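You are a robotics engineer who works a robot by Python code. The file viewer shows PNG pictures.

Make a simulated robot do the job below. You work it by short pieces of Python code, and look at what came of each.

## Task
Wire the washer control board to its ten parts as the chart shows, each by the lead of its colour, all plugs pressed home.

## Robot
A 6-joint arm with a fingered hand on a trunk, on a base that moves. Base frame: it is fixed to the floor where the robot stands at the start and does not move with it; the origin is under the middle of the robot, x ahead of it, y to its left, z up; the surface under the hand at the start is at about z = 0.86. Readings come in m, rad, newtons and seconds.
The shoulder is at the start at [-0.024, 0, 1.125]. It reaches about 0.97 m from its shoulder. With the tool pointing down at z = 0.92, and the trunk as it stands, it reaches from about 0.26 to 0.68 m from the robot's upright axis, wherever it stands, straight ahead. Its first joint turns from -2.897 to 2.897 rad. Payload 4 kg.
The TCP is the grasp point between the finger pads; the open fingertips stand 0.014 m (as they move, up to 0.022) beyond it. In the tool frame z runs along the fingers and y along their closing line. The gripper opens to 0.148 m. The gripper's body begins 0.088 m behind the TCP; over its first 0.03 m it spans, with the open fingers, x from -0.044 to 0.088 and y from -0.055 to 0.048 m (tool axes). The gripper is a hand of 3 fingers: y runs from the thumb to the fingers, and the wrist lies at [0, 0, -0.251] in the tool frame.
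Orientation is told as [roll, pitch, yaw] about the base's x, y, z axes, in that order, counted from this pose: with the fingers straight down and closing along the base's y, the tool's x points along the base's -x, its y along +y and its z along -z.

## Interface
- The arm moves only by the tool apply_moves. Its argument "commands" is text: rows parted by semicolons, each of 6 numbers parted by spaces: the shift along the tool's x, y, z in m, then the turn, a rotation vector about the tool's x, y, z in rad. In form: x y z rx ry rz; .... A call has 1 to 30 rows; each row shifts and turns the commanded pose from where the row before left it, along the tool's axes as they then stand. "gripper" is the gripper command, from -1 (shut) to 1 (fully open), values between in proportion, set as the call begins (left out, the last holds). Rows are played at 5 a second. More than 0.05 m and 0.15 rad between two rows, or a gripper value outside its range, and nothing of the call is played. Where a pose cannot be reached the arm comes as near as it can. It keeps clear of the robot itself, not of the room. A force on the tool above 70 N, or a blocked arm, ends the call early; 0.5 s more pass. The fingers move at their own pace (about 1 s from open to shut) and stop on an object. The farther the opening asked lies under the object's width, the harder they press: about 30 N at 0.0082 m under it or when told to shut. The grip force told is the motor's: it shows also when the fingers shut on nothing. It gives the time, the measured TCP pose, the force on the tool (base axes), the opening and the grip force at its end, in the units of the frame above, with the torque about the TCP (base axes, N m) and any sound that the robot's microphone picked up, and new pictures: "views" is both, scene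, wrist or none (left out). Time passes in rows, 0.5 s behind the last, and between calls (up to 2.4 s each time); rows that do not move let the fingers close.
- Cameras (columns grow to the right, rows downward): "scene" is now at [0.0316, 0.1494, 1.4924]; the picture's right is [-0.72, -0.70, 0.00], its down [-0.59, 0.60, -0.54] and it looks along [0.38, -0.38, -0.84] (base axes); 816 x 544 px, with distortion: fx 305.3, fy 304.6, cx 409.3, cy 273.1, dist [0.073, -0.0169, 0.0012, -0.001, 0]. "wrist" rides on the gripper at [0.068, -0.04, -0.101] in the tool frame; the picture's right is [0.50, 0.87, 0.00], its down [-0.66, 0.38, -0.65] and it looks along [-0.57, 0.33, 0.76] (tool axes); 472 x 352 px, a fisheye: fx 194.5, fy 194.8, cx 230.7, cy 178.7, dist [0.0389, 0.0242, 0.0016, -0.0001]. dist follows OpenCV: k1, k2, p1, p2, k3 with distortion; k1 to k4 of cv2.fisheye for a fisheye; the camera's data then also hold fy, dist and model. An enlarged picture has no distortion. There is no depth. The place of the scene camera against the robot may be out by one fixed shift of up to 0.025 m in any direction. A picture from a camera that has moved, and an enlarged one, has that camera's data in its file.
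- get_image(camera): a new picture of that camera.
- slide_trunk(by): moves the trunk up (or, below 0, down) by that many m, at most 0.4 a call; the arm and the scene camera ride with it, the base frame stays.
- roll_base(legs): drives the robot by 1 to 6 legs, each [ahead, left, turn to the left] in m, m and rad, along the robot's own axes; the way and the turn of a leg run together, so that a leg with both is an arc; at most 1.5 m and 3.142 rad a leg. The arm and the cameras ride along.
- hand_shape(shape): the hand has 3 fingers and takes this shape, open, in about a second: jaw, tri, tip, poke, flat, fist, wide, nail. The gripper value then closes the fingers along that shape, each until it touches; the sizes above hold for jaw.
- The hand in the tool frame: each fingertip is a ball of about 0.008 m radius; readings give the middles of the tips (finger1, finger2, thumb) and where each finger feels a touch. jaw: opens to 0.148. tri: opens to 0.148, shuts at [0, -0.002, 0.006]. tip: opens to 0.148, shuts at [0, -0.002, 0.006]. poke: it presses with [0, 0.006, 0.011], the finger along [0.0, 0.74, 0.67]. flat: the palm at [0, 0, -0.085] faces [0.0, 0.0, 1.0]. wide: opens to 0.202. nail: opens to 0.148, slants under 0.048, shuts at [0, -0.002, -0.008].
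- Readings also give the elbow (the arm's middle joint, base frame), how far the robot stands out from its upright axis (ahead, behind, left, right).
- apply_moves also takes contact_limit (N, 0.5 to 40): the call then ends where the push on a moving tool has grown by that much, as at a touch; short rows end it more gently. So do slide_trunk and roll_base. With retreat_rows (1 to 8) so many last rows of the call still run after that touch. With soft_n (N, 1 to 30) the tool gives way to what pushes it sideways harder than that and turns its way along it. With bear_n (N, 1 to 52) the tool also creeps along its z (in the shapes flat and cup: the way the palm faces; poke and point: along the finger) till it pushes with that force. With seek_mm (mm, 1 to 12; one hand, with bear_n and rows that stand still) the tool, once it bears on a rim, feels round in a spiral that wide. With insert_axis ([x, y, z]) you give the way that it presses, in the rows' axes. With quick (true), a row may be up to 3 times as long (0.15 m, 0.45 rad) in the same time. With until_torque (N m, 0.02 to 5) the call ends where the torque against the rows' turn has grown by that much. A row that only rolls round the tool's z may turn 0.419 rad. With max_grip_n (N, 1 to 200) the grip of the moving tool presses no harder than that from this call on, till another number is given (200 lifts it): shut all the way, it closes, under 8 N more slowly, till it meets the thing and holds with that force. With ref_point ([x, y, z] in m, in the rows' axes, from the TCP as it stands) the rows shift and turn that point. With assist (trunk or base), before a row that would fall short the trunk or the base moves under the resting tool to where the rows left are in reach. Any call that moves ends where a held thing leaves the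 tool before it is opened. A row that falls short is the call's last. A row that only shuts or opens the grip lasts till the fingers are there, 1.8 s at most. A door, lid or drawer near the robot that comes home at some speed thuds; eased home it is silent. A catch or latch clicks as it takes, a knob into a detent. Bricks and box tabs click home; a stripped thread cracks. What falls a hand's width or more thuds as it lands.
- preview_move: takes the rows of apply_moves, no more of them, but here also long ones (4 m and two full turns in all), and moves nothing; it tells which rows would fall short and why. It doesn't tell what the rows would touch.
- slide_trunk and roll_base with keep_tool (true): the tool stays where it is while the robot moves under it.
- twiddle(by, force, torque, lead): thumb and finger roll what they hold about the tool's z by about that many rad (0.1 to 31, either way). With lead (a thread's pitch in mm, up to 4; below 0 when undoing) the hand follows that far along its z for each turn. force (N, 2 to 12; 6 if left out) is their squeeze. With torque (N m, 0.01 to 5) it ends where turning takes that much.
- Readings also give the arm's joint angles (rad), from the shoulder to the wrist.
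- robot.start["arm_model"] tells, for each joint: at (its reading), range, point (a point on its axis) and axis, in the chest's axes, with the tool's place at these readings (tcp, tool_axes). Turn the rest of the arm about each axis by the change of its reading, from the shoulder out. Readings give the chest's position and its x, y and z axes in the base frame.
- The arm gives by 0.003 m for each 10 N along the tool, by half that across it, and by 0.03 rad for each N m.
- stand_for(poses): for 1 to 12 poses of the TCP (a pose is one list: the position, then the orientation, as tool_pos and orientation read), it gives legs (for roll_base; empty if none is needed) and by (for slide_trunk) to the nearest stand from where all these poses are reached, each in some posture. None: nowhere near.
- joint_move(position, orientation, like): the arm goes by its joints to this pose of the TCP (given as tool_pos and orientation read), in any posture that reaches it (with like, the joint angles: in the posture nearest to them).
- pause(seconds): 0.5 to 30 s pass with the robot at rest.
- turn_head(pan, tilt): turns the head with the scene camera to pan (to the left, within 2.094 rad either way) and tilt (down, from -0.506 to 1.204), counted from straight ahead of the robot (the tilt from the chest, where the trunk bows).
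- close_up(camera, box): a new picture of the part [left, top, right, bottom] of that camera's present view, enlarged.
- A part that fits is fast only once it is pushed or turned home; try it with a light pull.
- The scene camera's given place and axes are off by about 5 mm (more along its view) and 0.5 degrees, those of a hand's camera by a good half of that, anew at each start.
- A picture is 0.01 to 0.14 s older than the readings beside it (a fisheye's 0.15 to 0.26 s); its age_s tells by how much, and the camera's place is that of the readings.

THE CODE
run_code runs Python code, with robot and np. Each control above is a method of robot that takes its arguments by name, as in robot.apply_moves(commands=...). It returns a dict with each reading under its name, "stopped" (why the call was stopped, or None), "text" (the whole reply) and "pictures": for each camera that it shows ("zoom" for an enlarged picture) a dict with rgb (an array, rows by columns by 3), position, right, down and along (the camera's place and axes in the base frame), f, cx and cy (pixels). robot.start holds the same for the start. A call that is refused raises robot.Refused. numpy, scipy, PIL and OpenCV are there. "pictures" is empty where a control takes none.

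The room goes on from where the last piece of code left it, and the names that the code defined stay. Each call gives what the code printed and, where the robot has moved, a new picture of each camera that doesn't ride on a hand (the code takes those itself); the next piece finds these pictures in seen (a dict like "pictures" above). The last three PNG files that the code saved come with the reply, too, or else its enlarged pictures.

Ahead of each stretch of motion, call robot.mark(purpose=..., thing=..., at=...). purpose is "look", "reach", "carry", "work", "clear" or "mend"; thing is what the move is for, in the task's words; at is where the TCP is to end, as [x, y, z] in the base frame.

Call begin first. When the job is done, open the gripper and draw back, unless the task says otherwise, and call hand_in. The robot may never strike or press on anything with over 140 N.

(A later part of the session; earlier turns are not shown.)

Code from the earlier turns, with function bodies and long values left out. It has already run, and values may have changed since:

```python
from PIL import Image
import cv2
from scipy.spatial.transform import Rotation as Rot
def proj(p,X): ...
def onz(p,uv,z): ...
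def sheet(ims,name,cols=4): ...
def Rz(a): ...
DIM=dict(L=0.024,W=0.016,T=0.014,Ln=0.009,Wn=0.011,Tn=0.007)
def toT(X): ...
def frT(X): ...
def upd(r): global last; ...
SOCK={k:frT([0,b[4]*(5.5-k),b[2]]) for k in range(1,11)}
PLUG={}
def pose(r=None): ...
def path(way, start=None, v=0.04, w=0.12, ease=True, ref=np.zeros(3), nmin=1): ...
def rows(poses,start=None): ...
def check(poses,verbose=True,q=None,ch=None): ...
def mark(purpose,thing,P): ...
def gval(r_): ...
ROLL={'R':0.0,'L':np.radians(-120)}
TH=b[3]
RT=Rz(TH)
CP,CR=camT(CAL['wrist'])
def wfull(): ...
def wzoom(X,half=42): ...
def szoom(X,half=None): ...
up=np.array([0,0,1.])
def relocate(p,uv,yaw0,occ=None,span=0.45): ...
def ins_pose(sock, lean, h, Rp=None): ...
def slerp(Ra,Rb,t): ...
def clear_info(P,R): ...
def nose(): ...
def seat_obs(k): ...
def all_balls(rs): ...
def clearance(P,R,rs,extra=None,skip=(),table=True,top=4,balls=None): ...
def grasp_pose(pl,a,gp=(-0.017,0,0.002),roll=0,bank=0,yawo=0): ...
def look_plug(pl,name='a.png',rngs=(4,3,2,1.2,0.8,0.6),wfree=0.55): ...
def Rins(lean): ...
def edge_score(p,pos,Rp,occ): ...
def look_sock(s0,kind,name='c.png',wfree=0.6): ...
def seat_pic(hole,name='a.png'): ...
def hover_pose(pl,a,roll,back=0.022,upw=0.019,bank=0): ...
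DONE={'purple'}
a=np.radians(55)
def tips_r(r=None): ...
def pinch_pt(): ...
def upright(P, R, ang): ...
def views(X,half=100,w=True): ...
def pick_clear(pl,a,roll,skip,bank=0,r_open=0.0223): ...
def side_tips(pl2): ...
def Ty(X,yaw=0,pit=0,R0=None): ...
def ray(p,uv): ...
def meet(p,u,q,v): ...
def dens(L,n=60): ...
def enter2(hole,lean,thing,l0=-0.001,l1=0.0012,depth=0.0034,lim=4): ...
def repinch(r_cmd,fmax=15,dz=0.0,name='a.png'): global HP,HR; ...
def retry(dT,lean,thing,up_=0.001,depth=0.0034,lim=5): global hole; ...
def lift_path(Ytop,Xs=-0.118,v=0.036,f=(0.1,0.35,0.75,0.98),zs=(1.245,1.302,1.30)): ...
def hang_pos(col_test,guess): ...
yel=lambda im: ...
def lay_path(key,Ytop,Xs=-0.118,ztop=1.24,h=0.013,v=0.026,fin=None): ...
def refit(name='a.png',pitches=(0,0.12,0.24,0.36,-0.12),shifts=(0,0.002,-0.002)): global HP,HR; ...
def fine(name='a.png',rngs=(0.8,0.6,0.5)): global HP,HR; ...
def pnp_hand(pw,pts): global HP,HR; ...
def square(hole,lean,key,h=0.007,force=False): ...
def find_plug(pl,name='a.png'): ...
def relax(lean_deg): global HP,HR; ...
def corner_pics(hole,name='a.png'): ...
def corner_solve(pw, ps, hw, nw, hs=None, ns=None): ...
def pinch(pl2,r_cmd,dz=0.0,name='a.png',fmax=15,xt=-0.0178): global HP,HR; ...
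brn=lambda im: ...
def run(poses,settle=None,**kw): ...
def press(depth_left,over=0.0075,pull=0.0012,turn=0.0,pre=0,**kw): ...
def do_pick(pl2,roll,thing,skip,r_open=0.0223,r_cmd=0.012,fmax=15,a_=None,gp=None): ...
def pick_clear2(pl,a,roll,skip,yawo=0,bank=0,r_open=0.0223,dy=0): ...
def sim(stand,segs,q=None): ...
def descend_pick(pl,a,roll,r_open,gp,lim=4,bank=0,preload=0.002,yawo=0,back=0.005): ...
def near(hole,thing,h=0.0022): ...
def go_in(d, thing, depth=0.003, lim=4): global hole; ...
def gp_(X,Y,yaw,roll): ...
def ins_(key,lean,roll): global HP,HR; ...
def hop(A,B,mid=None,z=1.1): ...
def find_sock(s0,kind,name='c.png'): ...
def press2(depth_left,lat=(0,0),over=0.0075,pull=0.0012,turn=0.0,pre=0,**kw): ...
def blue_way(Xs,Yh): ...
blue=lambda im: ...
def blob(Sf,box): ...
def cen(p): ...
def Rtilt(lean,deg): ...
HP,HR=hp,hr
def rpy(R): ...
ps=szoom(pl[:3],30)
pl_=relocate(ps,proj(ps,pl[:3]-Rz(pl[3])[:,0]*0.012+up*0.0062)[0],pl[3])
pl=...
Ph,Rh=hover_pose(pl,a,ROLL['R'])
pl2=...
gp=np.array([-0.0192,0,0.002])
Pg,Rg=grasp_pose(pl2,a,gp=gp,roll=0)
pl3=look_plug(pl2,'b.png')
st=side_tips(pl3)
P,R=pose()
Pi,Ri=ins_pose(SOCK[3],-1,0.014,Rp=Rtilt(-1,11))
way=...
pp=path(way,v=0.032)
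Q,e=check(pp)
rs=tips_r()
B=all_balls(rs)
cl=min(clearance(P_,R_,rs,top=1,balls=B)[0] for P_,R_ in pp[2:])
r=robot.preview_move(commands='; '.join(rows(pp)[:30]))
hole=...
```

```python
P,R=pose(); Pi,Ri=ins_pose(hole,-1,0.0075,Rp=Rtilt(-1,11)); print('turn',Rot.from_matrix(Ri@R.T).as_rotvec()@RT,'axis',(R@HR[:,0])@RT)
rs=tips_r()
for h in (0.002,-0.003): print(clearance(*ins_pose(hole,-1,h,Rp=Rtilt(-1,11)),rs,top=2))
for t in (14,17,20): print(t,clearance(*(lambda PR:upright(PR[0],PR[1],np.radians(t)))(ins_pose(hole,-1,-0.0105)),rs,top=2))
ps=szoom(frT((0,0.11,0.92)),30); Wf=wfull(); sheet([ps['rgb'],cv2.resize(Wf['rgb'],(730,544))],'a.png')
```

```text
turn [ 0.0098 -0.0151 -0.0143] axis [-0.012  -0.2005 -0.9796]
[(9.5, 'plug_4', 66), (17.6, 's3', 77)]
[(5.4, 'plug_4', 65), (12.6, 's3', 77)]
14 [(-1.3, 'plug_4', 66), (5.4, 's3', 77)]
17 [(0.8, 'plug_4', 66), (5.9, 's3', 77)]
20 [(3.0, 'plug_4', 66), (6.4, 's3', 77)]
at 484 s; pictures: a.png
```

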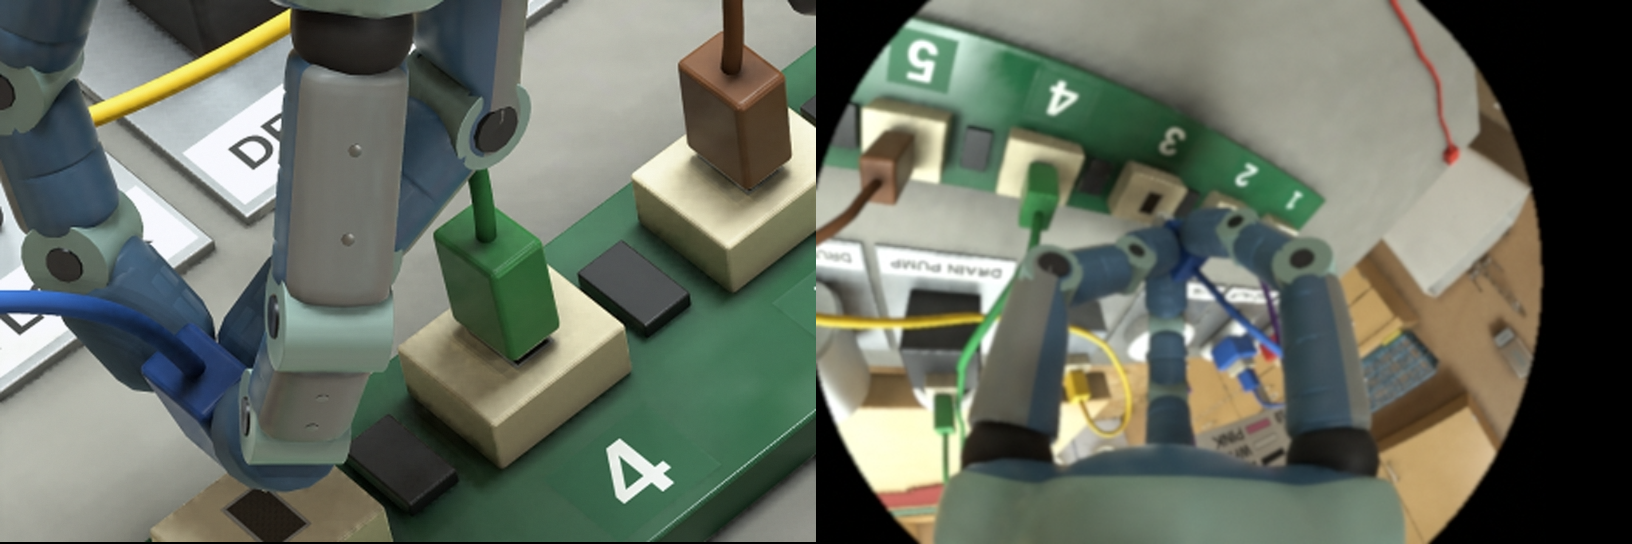

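```python
ims=[]
for k in (2,4,5,6,7):
    p=szoom(SOCK[k]+up*0.008,10); ims.append(p['rgb'][72:472,208:608])
for k in (4,5):
    p=wzoom(SOCK[k]+up*0.006,22); ims.append(cv2.resize(p['rgb'],(400,400)))
ims.append(np.zeros((400,400,3),np.uint8))
Image.fromarray(np.vstack([np.hstack(ims[:4]),np.hstack(ims[4:])])).save('a.png')
```

```text
at 484 s; pictures: a.png
```

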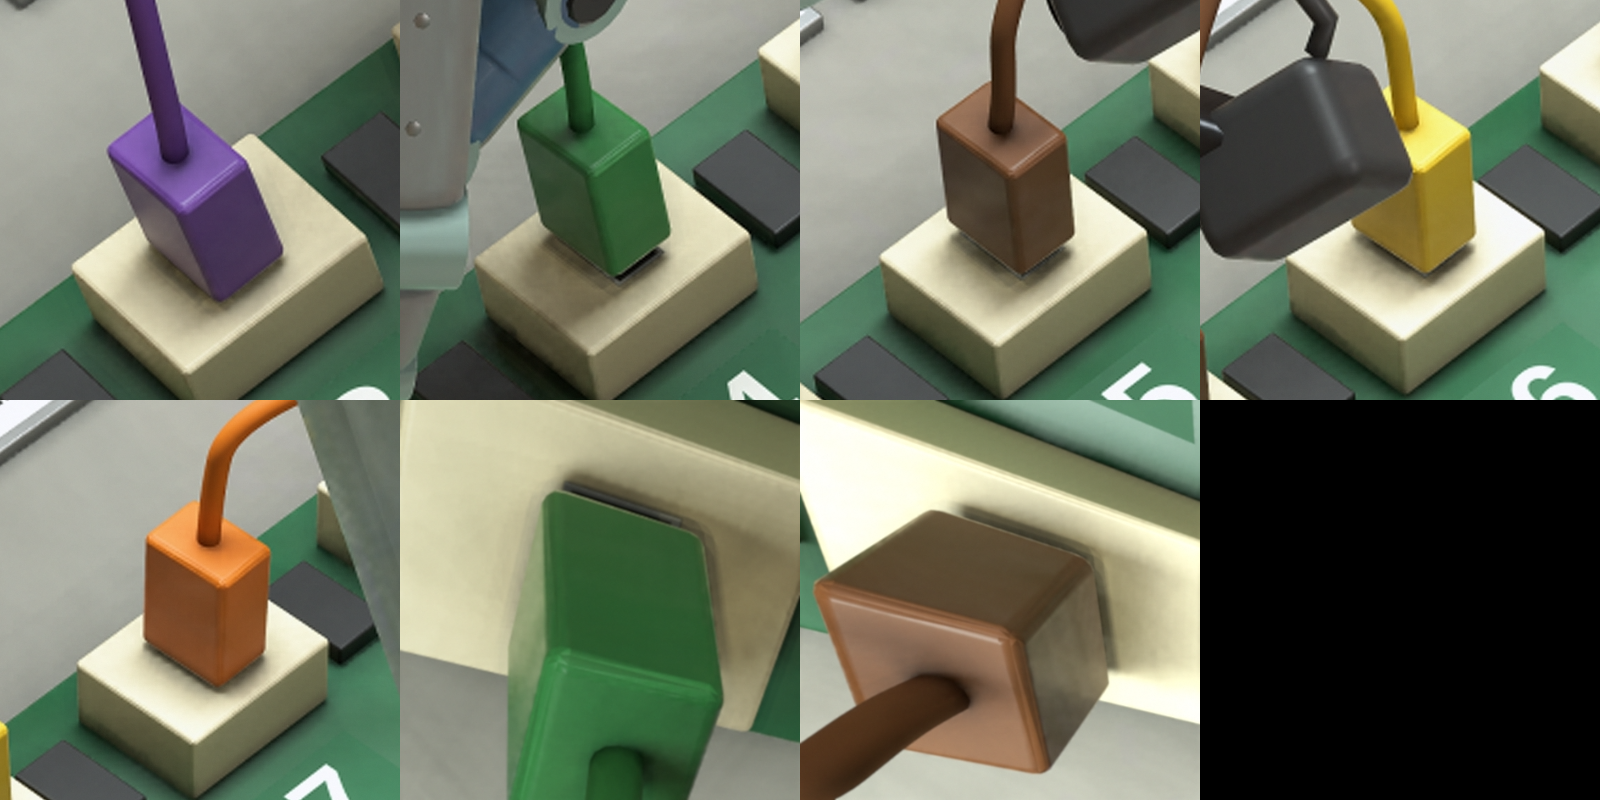

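```python
def gap_from(p,sk,pg,off):
    z=SOCK[4][2]; A=np.array([toT(c) for c in onz(p,np.array(sk)+off,z)]); B_=np.array([toT(c) for c in onz(p,np.array(pg)+off,z)])
    cs=(A[0]+A[2])/2; cp=(B_[0]+B_[2])/2; v=(frT(cs)-p['position'])@RT; s=v/-v[2]; d=(cp-cs)[:2]
    print('sock %.1f x %.1f plug %.1f x %.1f'%tuple(1000*np.linalg.norm(q) for q in (A[0]-A[1],A[1]-A[2],B_[0]-B_[1],B_[1]-B_[2])),'offset',(d*1000).round(2),'slope',s[:2].round(2),'gap %.2f'%(1000*d@s[:2]/(s[:2]@s[:2])),'across %.2f'%(1000*np.cross(s[:2],d)/np.linalg.norm(s[:2])))
data={2:([(73,267),(189,374),(366,232)],[(152,248),(219,301),(284,258)],(208,72)),
      4:([(476,256),(595,357),(750,232)],[(545,228),(613,277),(670,236)],(208-400,72)),
      5:([(880,256),(1001,344),(1150,230)],[(947,226),(1019,275),(1075,234)],(208-800,72)),
      7:([(77,662),(193,744),(328,642)],[(144,640),(219,686),(266,650)],(208,72-400))}
for k,(sk,pg,off) in data.items():
    p=szoom(SOCK[k]+up*0.008,10); print(k,end=' '); gap_from(p,sk,pg,np.array(off))
```

```text
2 sock 27.5 x 33.6 plug 14.8 x 11.4 offset [-0.31  0.58] slope [ 0.72 -0.26] gap -0.64 across 0.44
4 sock 28.7 x 33.4 plug 15.2 x 11.7 offset [ 2.48 -0.99] slope [ 0.72 -0.46] gap 3.07 across 0.50
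5 sock 27.7 x 33.1 plug 16.1 x 12.2 offset [ 2.54 -1.44] slope [ 0.72 -0.56] gap 3.17 across 0.42
7 sock 27.7 x 33.3 plug 16.9 x 11.7 offset [ 0.87 -1.48] slope [ 0.72 -0.75] gap 1.61 across -0.39
at 484 s; pictures: 1128_zoom.png, 1130_zoom.png, 1132_zoom.png
```

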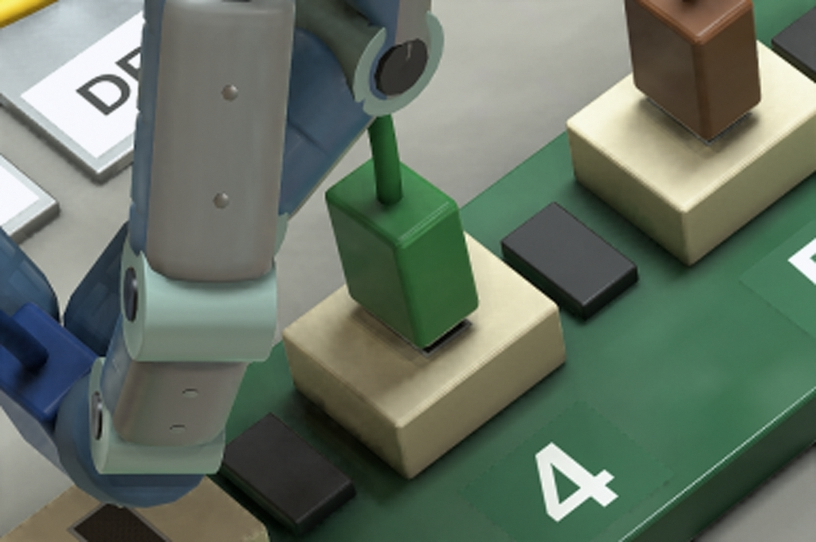

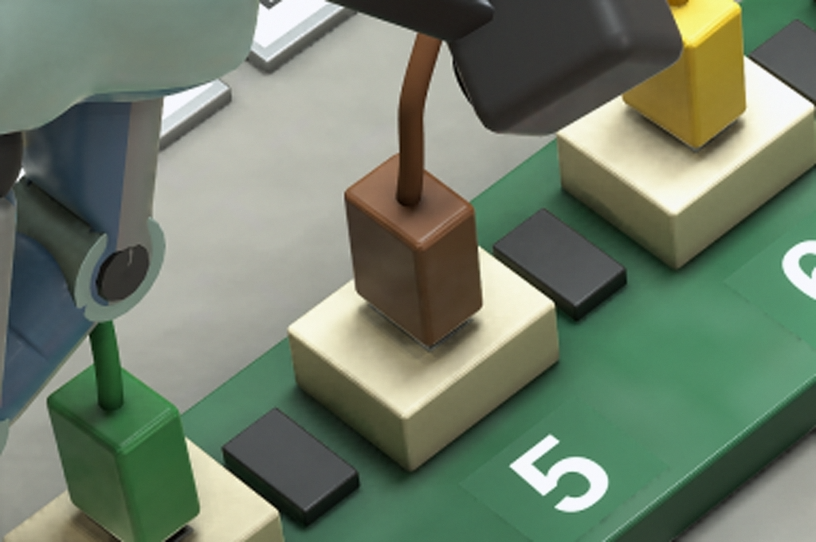

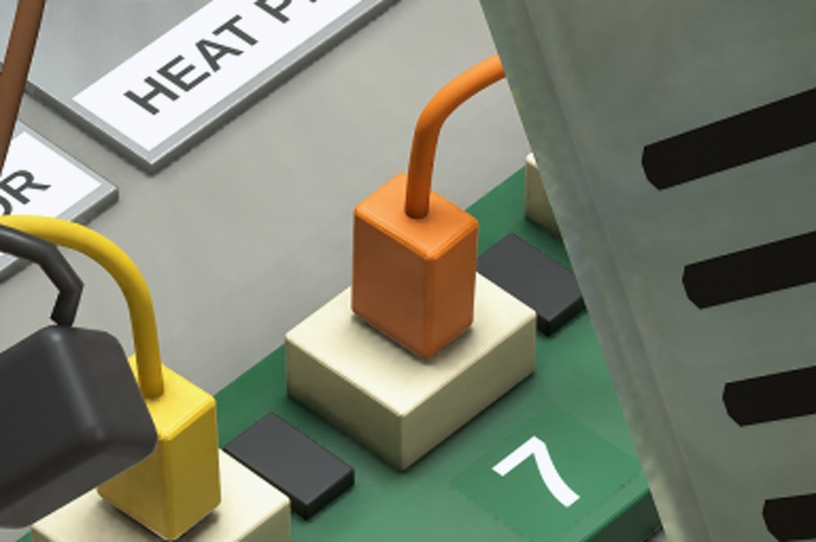

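```python
pw,ps=near(hole,'blue lead',h=0.0022)
```

```text
t 484.8 stop None T [0.0003 0.1448 0.9168] F [0.8, 0.7, 2.0] M [-0.11, 0.01, -0.03] gap 0.0137 gf 15.1
    {'mean force': [0.54, -0.32, 1.51], 'fingertips': [[0.0143, 0.0045, 0.0038], [-0.0142, 0.0031, 0.0047], [0.0002, -0.005, 0.0024]], 'touch': [[0.0089, 0.0053, 0.0042], [-0.0089, 0.0043, 0.0053], [-0.0002, 0.0001, 0.0056]], 'joint angles': [0.346, 0.552, 0.0, 1.791, 0.541, 0.913, -2.32], "joints allow a turn about the tool's z of": [5.236, -0.698], 'stops so far': 1}
[ 0.0001 -0.001   0.0017]
at 485 s; pictures: scene, a.png
```

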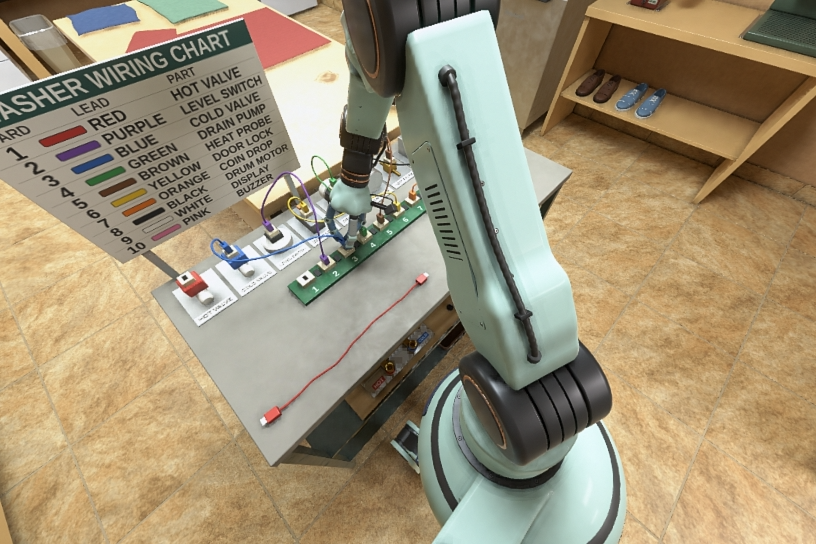

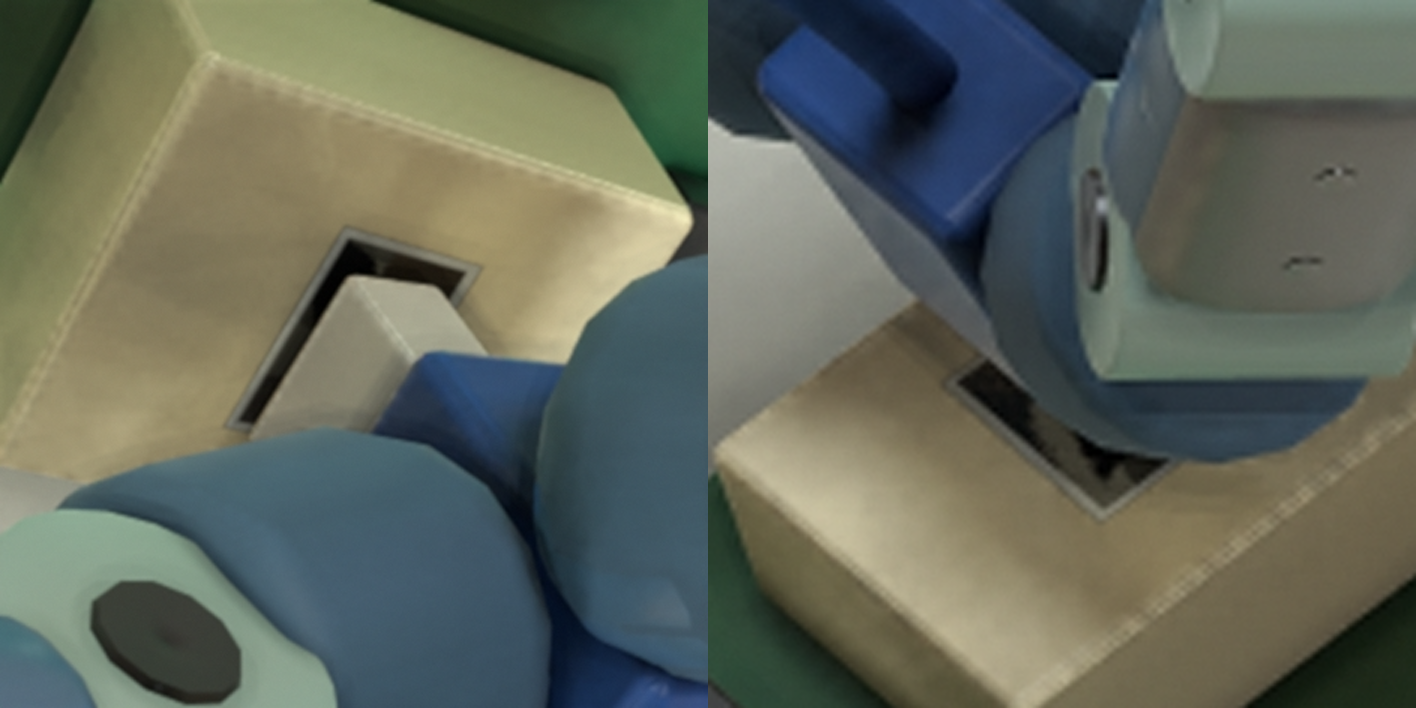

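```python
d1=corner_solve(pw,ps,(351,240),(350,277)); d2=corner_solve(pw,ps,(469,274),(434,286))
fine('a.png'); hole=look_sock(hole,'board','c.png'); P,R=pose(); print('axis',(R@HR[:,0])@RT)
ps=szoom(frT((0,0.10,0.92)),22); Image.fromarray(ps['rgb']).save('b.png')
```

```text
wrist [2.2451 1.2432 0.    ] [ 0.5847  0.7267 -1.    ]
wrist [ 1.3555 -1.646   0.    ] [ 0.5766  0.7746 -1.    ]
fine [-0.0001 -0.0001  0.0009  0.0078  0.0057 -0.0188] fit 0.028 score 32 lean 34.4
   tip [-0.0177 -0.0143  0.003 ] touch [-0.0179 -0.0089  0.0021]
   tip [-0.0166  0.0142  0.0036] touch [-0.0167  0.0089  0.0023]
   tip [-0.0137 -0.0001  0.0116] touch [-0.0139  0.0002  0.0056]
socket shift [ 0.0001 -0.0004  0.    ] yaw -0.002 fit 0.006 | free [ 0.0001 -0.0004  0.    ] 0.011 [0 8 0 8] | nose-hole [-0.0003 -0.0014  0.002 ]
axis [-0.0221 -0.194  -0.9808]
at 485 s; pictures: a.png, c.png, b.png
```

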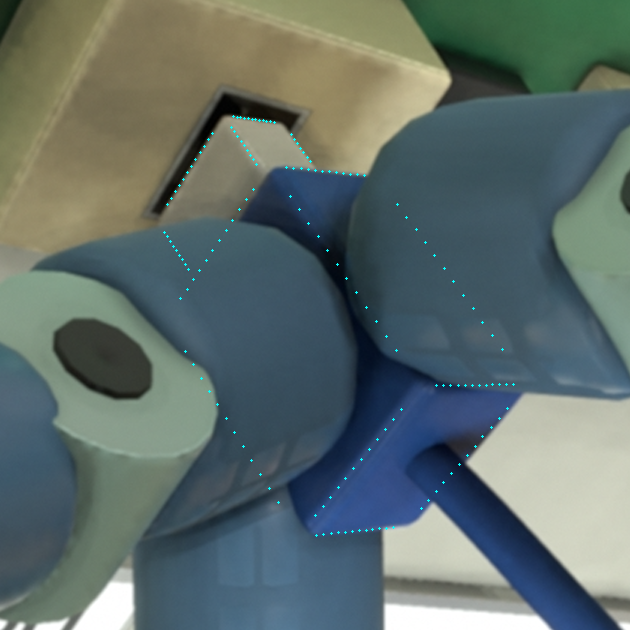

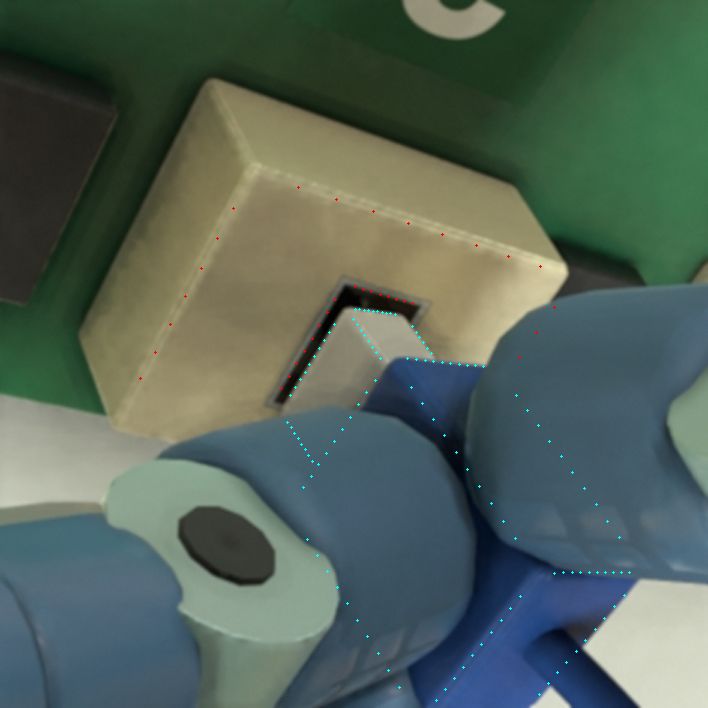

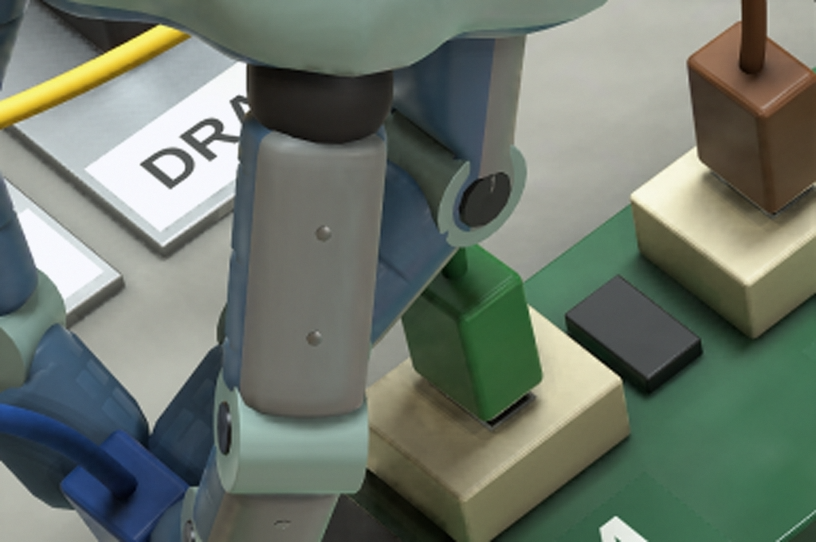

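```python
go_in(np.array([-0.0002,-0.0014,0.002]),'blue lead',depth=0.0033,lim=6)
ps=szoom(frT((0,0.115,0.91)),26); Image.fromarray(ps['rgb']).save('b.png')
```

```text
t 486.6 stop None T [-0.0008  0.1459  0.9123] F [-0.3, 0.7, 4.1] M [-0.1, -0.02, -0.01] gap 0.0134 gf 15.6
    {'mean force': [0.13, 0.22, 4.51], 'fingertips': [[0.0143, 0.0045, 0.0038], [-0.0142, 0.0031, 0.0047], [0.0001, -0.0044, 0.0016]], 'touch': [[0.0094, 0.0053, 0.0034], [-0.0089, 0.0042, 0.0041], [0.0002, 0.001, 0.0043]], 'joint angles': [0.342, 0.559, 0.0, 1.789, 0.546, 0.906, -2.323], "joints allow a turn about the tool's z of": [5.236, -0.698], 'stops so far': 1}
[-0.0013 -0.0002 -0.0025]
at 487 s; pictures: scene, a.png, b.png
```

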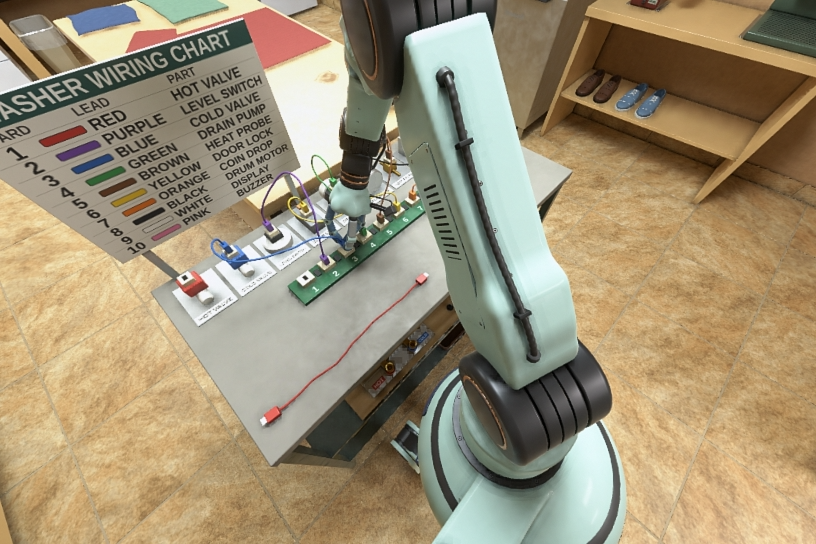

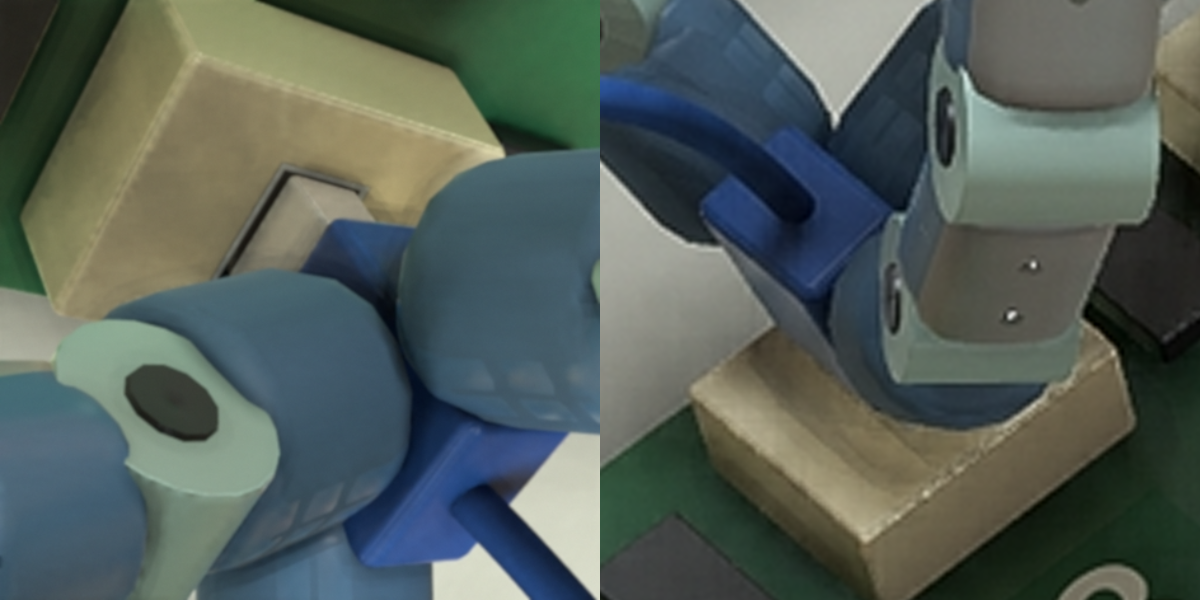

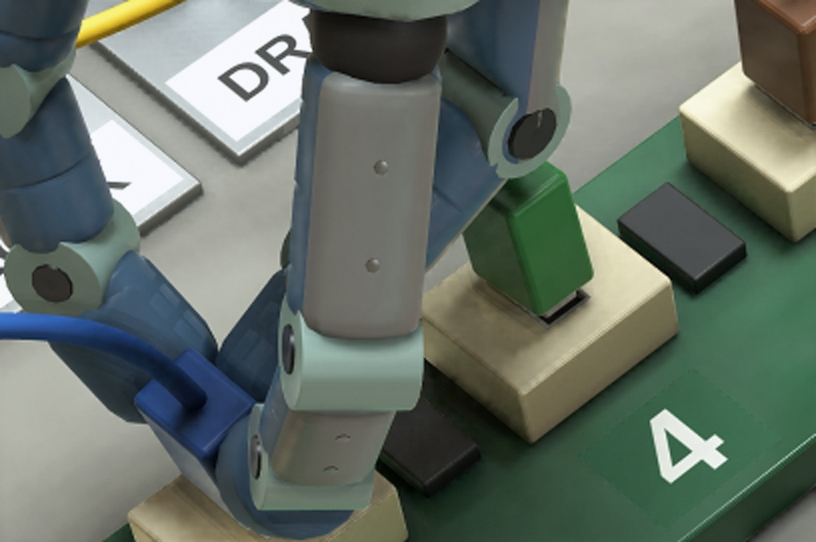

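```python
P,R=pose(); Gt=pinch_pt(); G0=P+R@Gt; gl=HR.T@(Gt-HP); n0=nose(); print('pinch in plug',gl)
Rp=Rins(-1); G1=n0+RT[:,1]*0.0003+Rp@(gl-np.array([DIM['Ln'],0,0])); print('pinch move',(G1-G0)@RT)
def at(f,d):
    R_=Rot.from_rotvec(-(R@HR[:,1])*np.radians(10)*f).as_matrix()@R; G=G0+(G1-G0)*f-up*d
    return G-R_@Gt,R_
pp=[at(0.25,0.0003),at(0.5,0.0006),at(0.75,0.001),at(1,0.0016)]+[at(1,d) for d in (0.0036,0.0058,0.008,0.010,0.012,0.0125,0.0125,0.0125)]
clear_info(*pp[-1]); print([clearance(*p_,tips_r(),top=1) for p_ in (pp[3],at(1,0.0065))]); check(pp)
mark('work','blue lead',at(1,0.006)[0]); r=run(pp,contact_limit=25,gripper=gval(0.011),max_grip_n=16); print('sunk',(pose()[0]+pose()[1]@Gt-G0)@RT)
seat_pic(hole); ps=szoom(frT((0,0.115,0.91)),26); Image.fromarray(ps['rgb']).save('b.png')
```

```text
pinch in plug [-0.0171 -0.0001  0.0033]
pinch move [-0.0006 -0.0048 -0.0001]
  wrist [0.0021 0.0836 1.1447] cam [-0.0701  0.0779  0.9927] maxX fingers 0.049 low 0.889 tilt 13.4
[[(9.6, 'plug_4', 67)], [(6.0, 'plug_4', 66)]]
n 12 ikerr 0.0000 max dq [0.02 0.01 0.   0.01 0.05 0.03 0.05] end q [ 0.27  0.53  0.    1.84  0.38  0.76 -2.15] min|q6| 0.76
t 489.2 stop None T [0.0013 0.1402 0.9055] F [-0.7, 1.0, 13.3] M [0.02, -0.03, 0.01] gap 0.0123 gf 15.9
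    {'mean force': [-0.1, 0.38, 13.63], 'fingertips': [[0.0143, 0.0045, 0.0038], [-0.0142, 0.0031, 0.0047], [-0.0003, -0.003, 0.002]], 'touch': [[0.0084, 0.0047, 0.0043], [-0.0089, 0.0044, 0.0057], [0.0003, 0.002, 0.0037]], 'joint angles': [0.272, 0.531, 0.0, 1.826, 0.372, 0.777, -2.14], "joints allow a turn about the tool's z of": [5.061, -0.873], 'heard': 'snap', 'stops so far': 1}
sunk [ 0.0021 -0.0062 -0.0077]
at 489 s; pictures: scene, a.png, b.png
```

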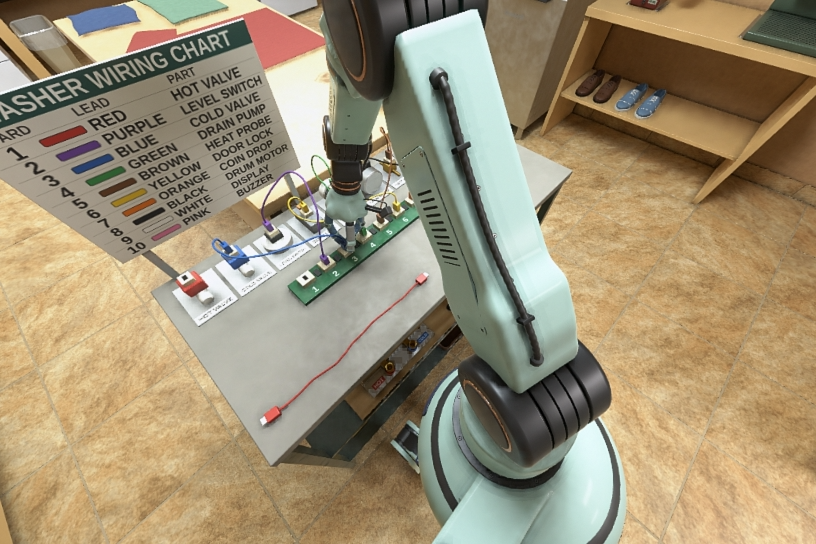

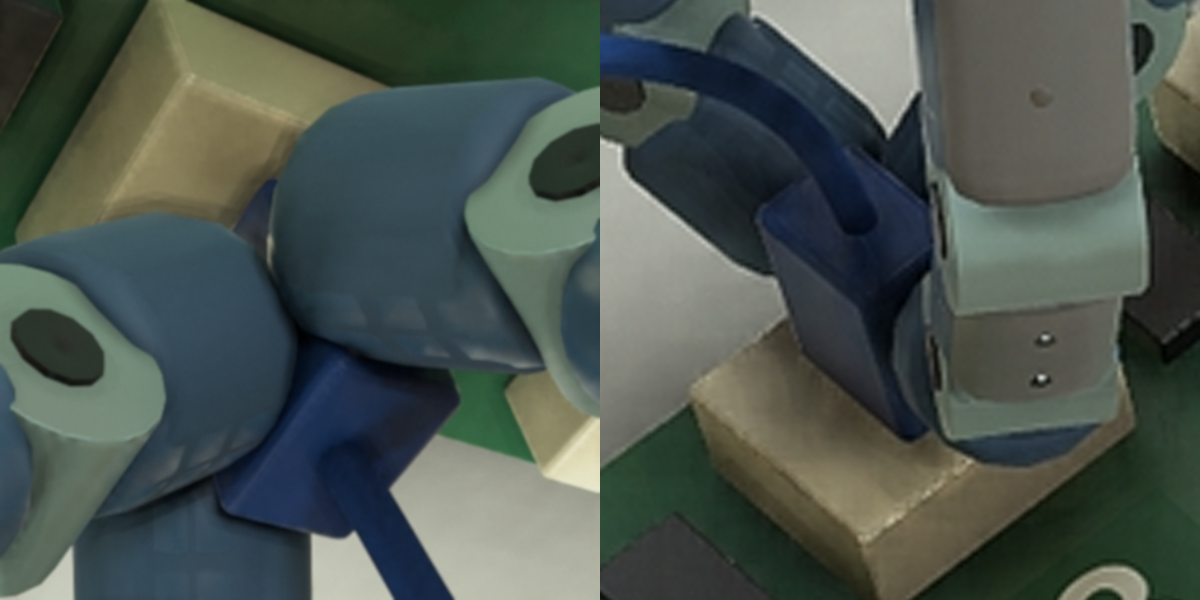

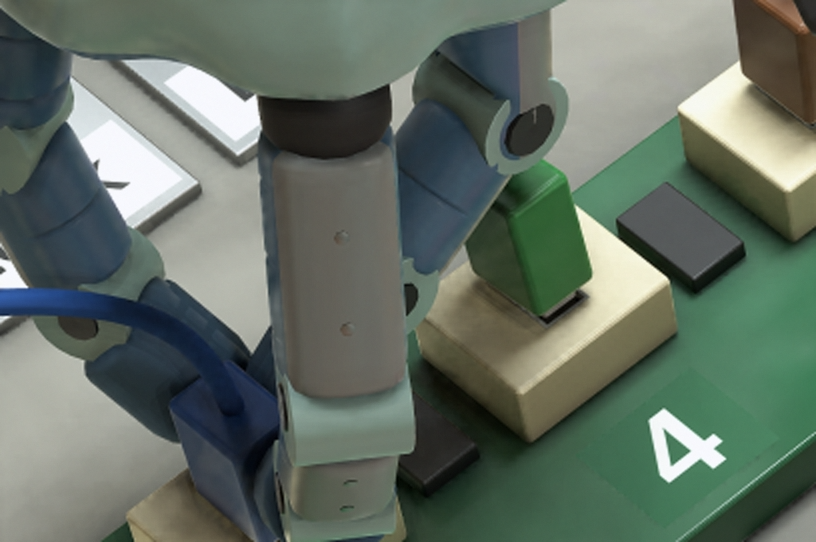

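```python
ref3=szoom(SOCK[3]+up*0.006,10)['rgb'][72:472,208:608]; Image.fromarray(ref3).resize((800,800),Image.BICUBIC).save('a.png')
```

```text
at 489 s; pictures: a.png
```

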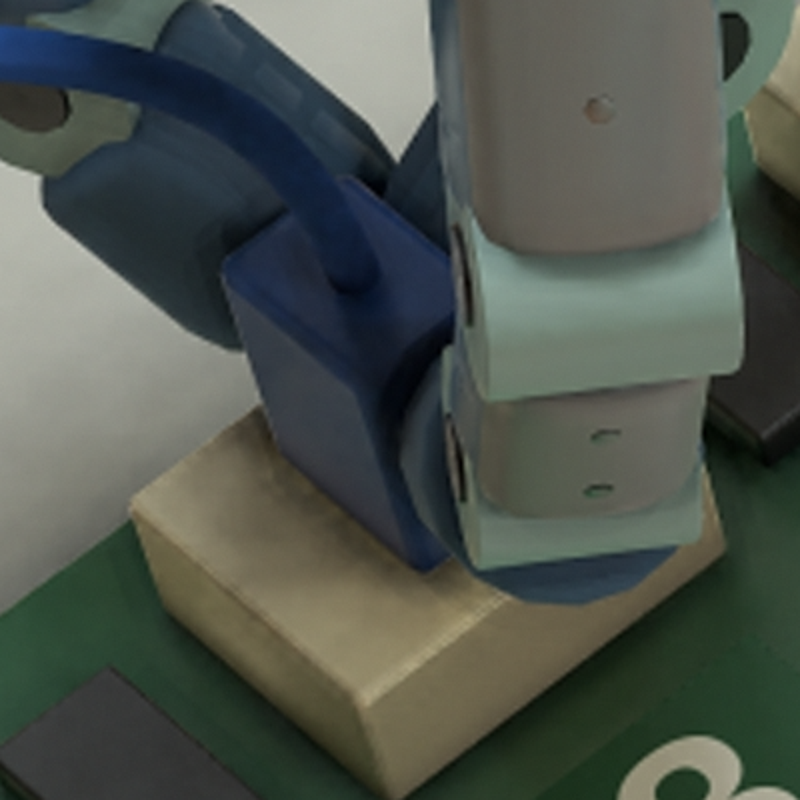

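```python
def step(dz,n=3,**kw):
    P,R=pose(); r=upd(robot.apply_moves(commands='; '.join(rows([(P+up*dz,R)]*(n+1))),**kw)); print('dz %.1f'%(dz*1000),'F',r.get('mean force'),'z %.4f'%r['tool_pos'][2],r.get('heard'),r['stopped']); return r
snap3=lambda:szoom(SOCK[3]+up*0.006,10)['rgb'][72:472,208:608]
ims=[ref3]
r=step(0.0025); ims.append(snap3())
if r['mean force'][2]>3:
    r=step(r['mean force'][2]*0.00033+0.0012); ims.append(snap3())
sheet([cv2.resize(i,(600,600),interpolation=cv2.INTER_CUBIC) for i in ims],'a.png')
```

```text
dz 2.5 F [-0.68, 1.29, 6.31] z 0.9060 None None
dz 3.3 F [-0.28, 1.34, -0.94] z 0.9063 None None
at 491 s; pictures: scene, a.png
```

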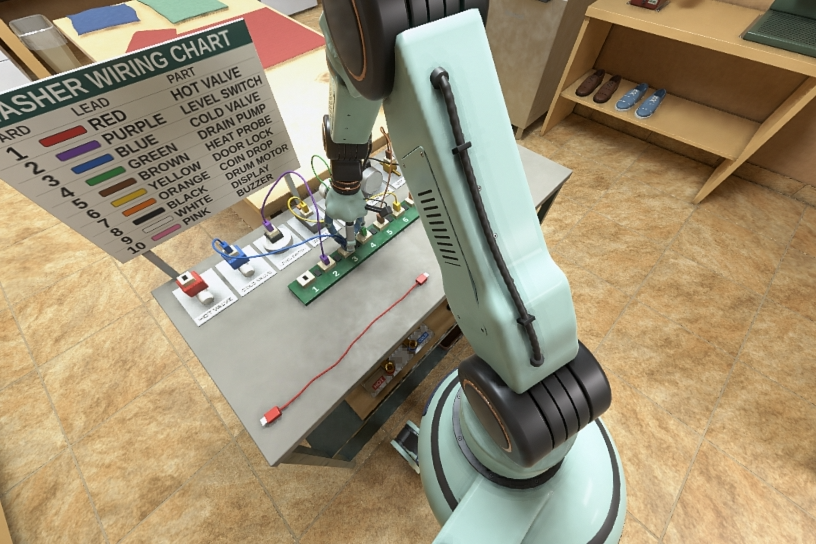

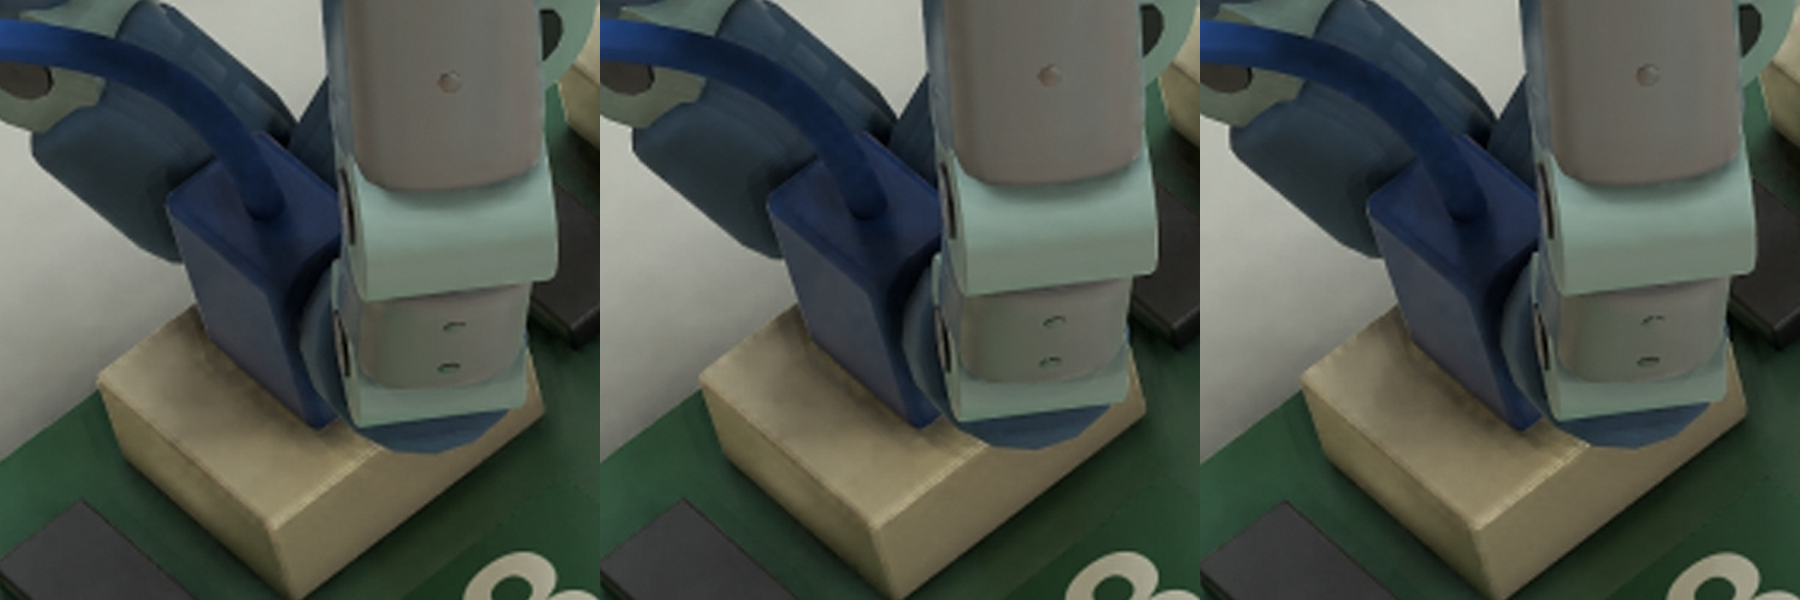

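```python
ims=[ims[-1]]
r=step(0.0018); ims.append(snap3())
r=upd(robot.pause(seconds=1.0)); print(r.get('mean force'),r.get('wrist_force')); ims.append(snap3())
sheet([cv2.resize(i,(600,600),interpolation=cv2.INTER_CUBIC) for i in ims],'a.png')
```

```text
dz 1.8 F [2.02, 2.17, -4.66] z 0.9068 None None
[1.51, 2.01, -4.38] [2.0, 2.8, -4.1]
at 493 s; pictures: scene, a.png
```

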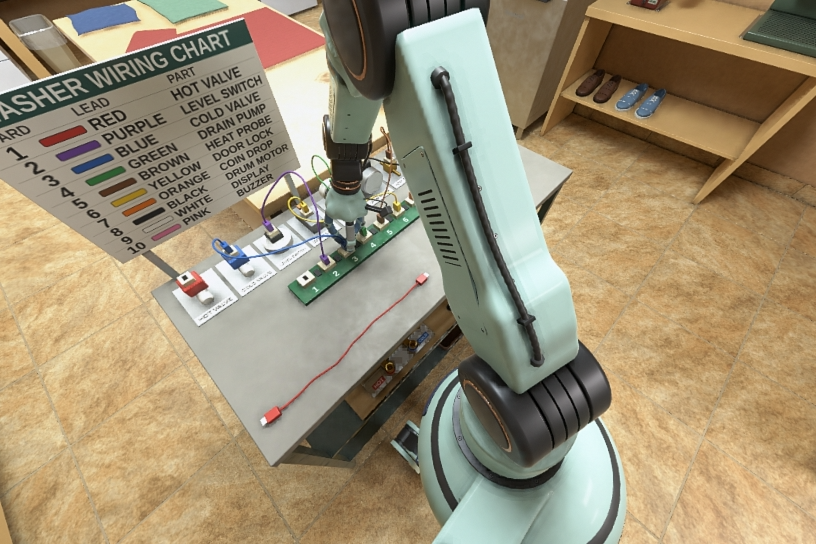

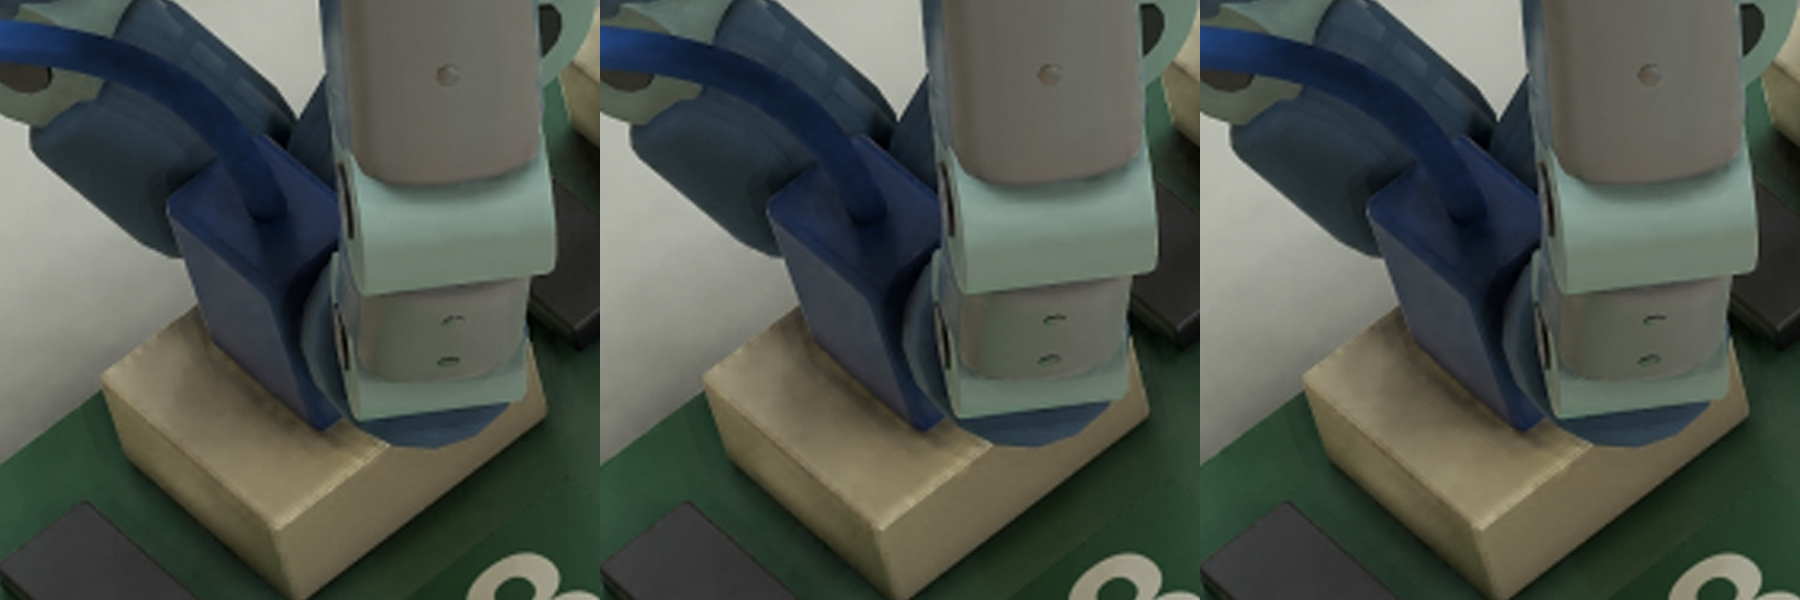

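```python
from PIL import ImageDraw
def survey(keys,cam='scene',name='a.png',cols=4,sz=400):
    ims=[]
    for k in keys:
        c=SOCK[k]+up*0.008
        try:
            if cam=='scene':
                p=szoom(c,10); d=np.linalg.norm(c-p['position']); hh=int(min(270,0.027/d*p['f'])); u=proj(p,c)[0].astype(int); u=np.clip(u,[hh,hh],[816-hh,544-hh])
                im=cv2.resize(p['rgb'][u[1]-hh:u[1]+hh,u[0]-hh:u[0]+hh],(sz,sz),interpolation=cv2.INTER_CUBIC)
            else:
                P,R=pose(); d=np.linalg.norm(c-P-R@CP); p=wzoom(c,max(8,0.027/d*195)); im=cv2.resize(p['rgb'],(sz,sz),interpolation=cv2.INTER_CUBIC)
        except Exception as e: im=np.zeros((sz,sz,3),np.uint8)
        im=np.ascontiguousarray(im); cv2.putText(im,str(k),(8,28),0,0.9,(255,0,0),2); ims.append(im)
    while len(ims)%cols: ims.append(np.zeros((sz,sz,3),np.uint8))
    Image.fromarray(np.vstack([np.hstack(ims[i:i+cols]) for i in range(0,len(ims),cols)])).save(name)
seat_obs(3); DONE.add('blue'); PLUG.pop(('blue','L'),None)
survey([2,4,5,6,7,'cold','level','door','drain','drum','heat','coin'])
survey([2,4,5,6,'cold','level','door','drain'],'wrist','b.png')
```

```text
at 493 s; pictures: a.png, b.png
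```

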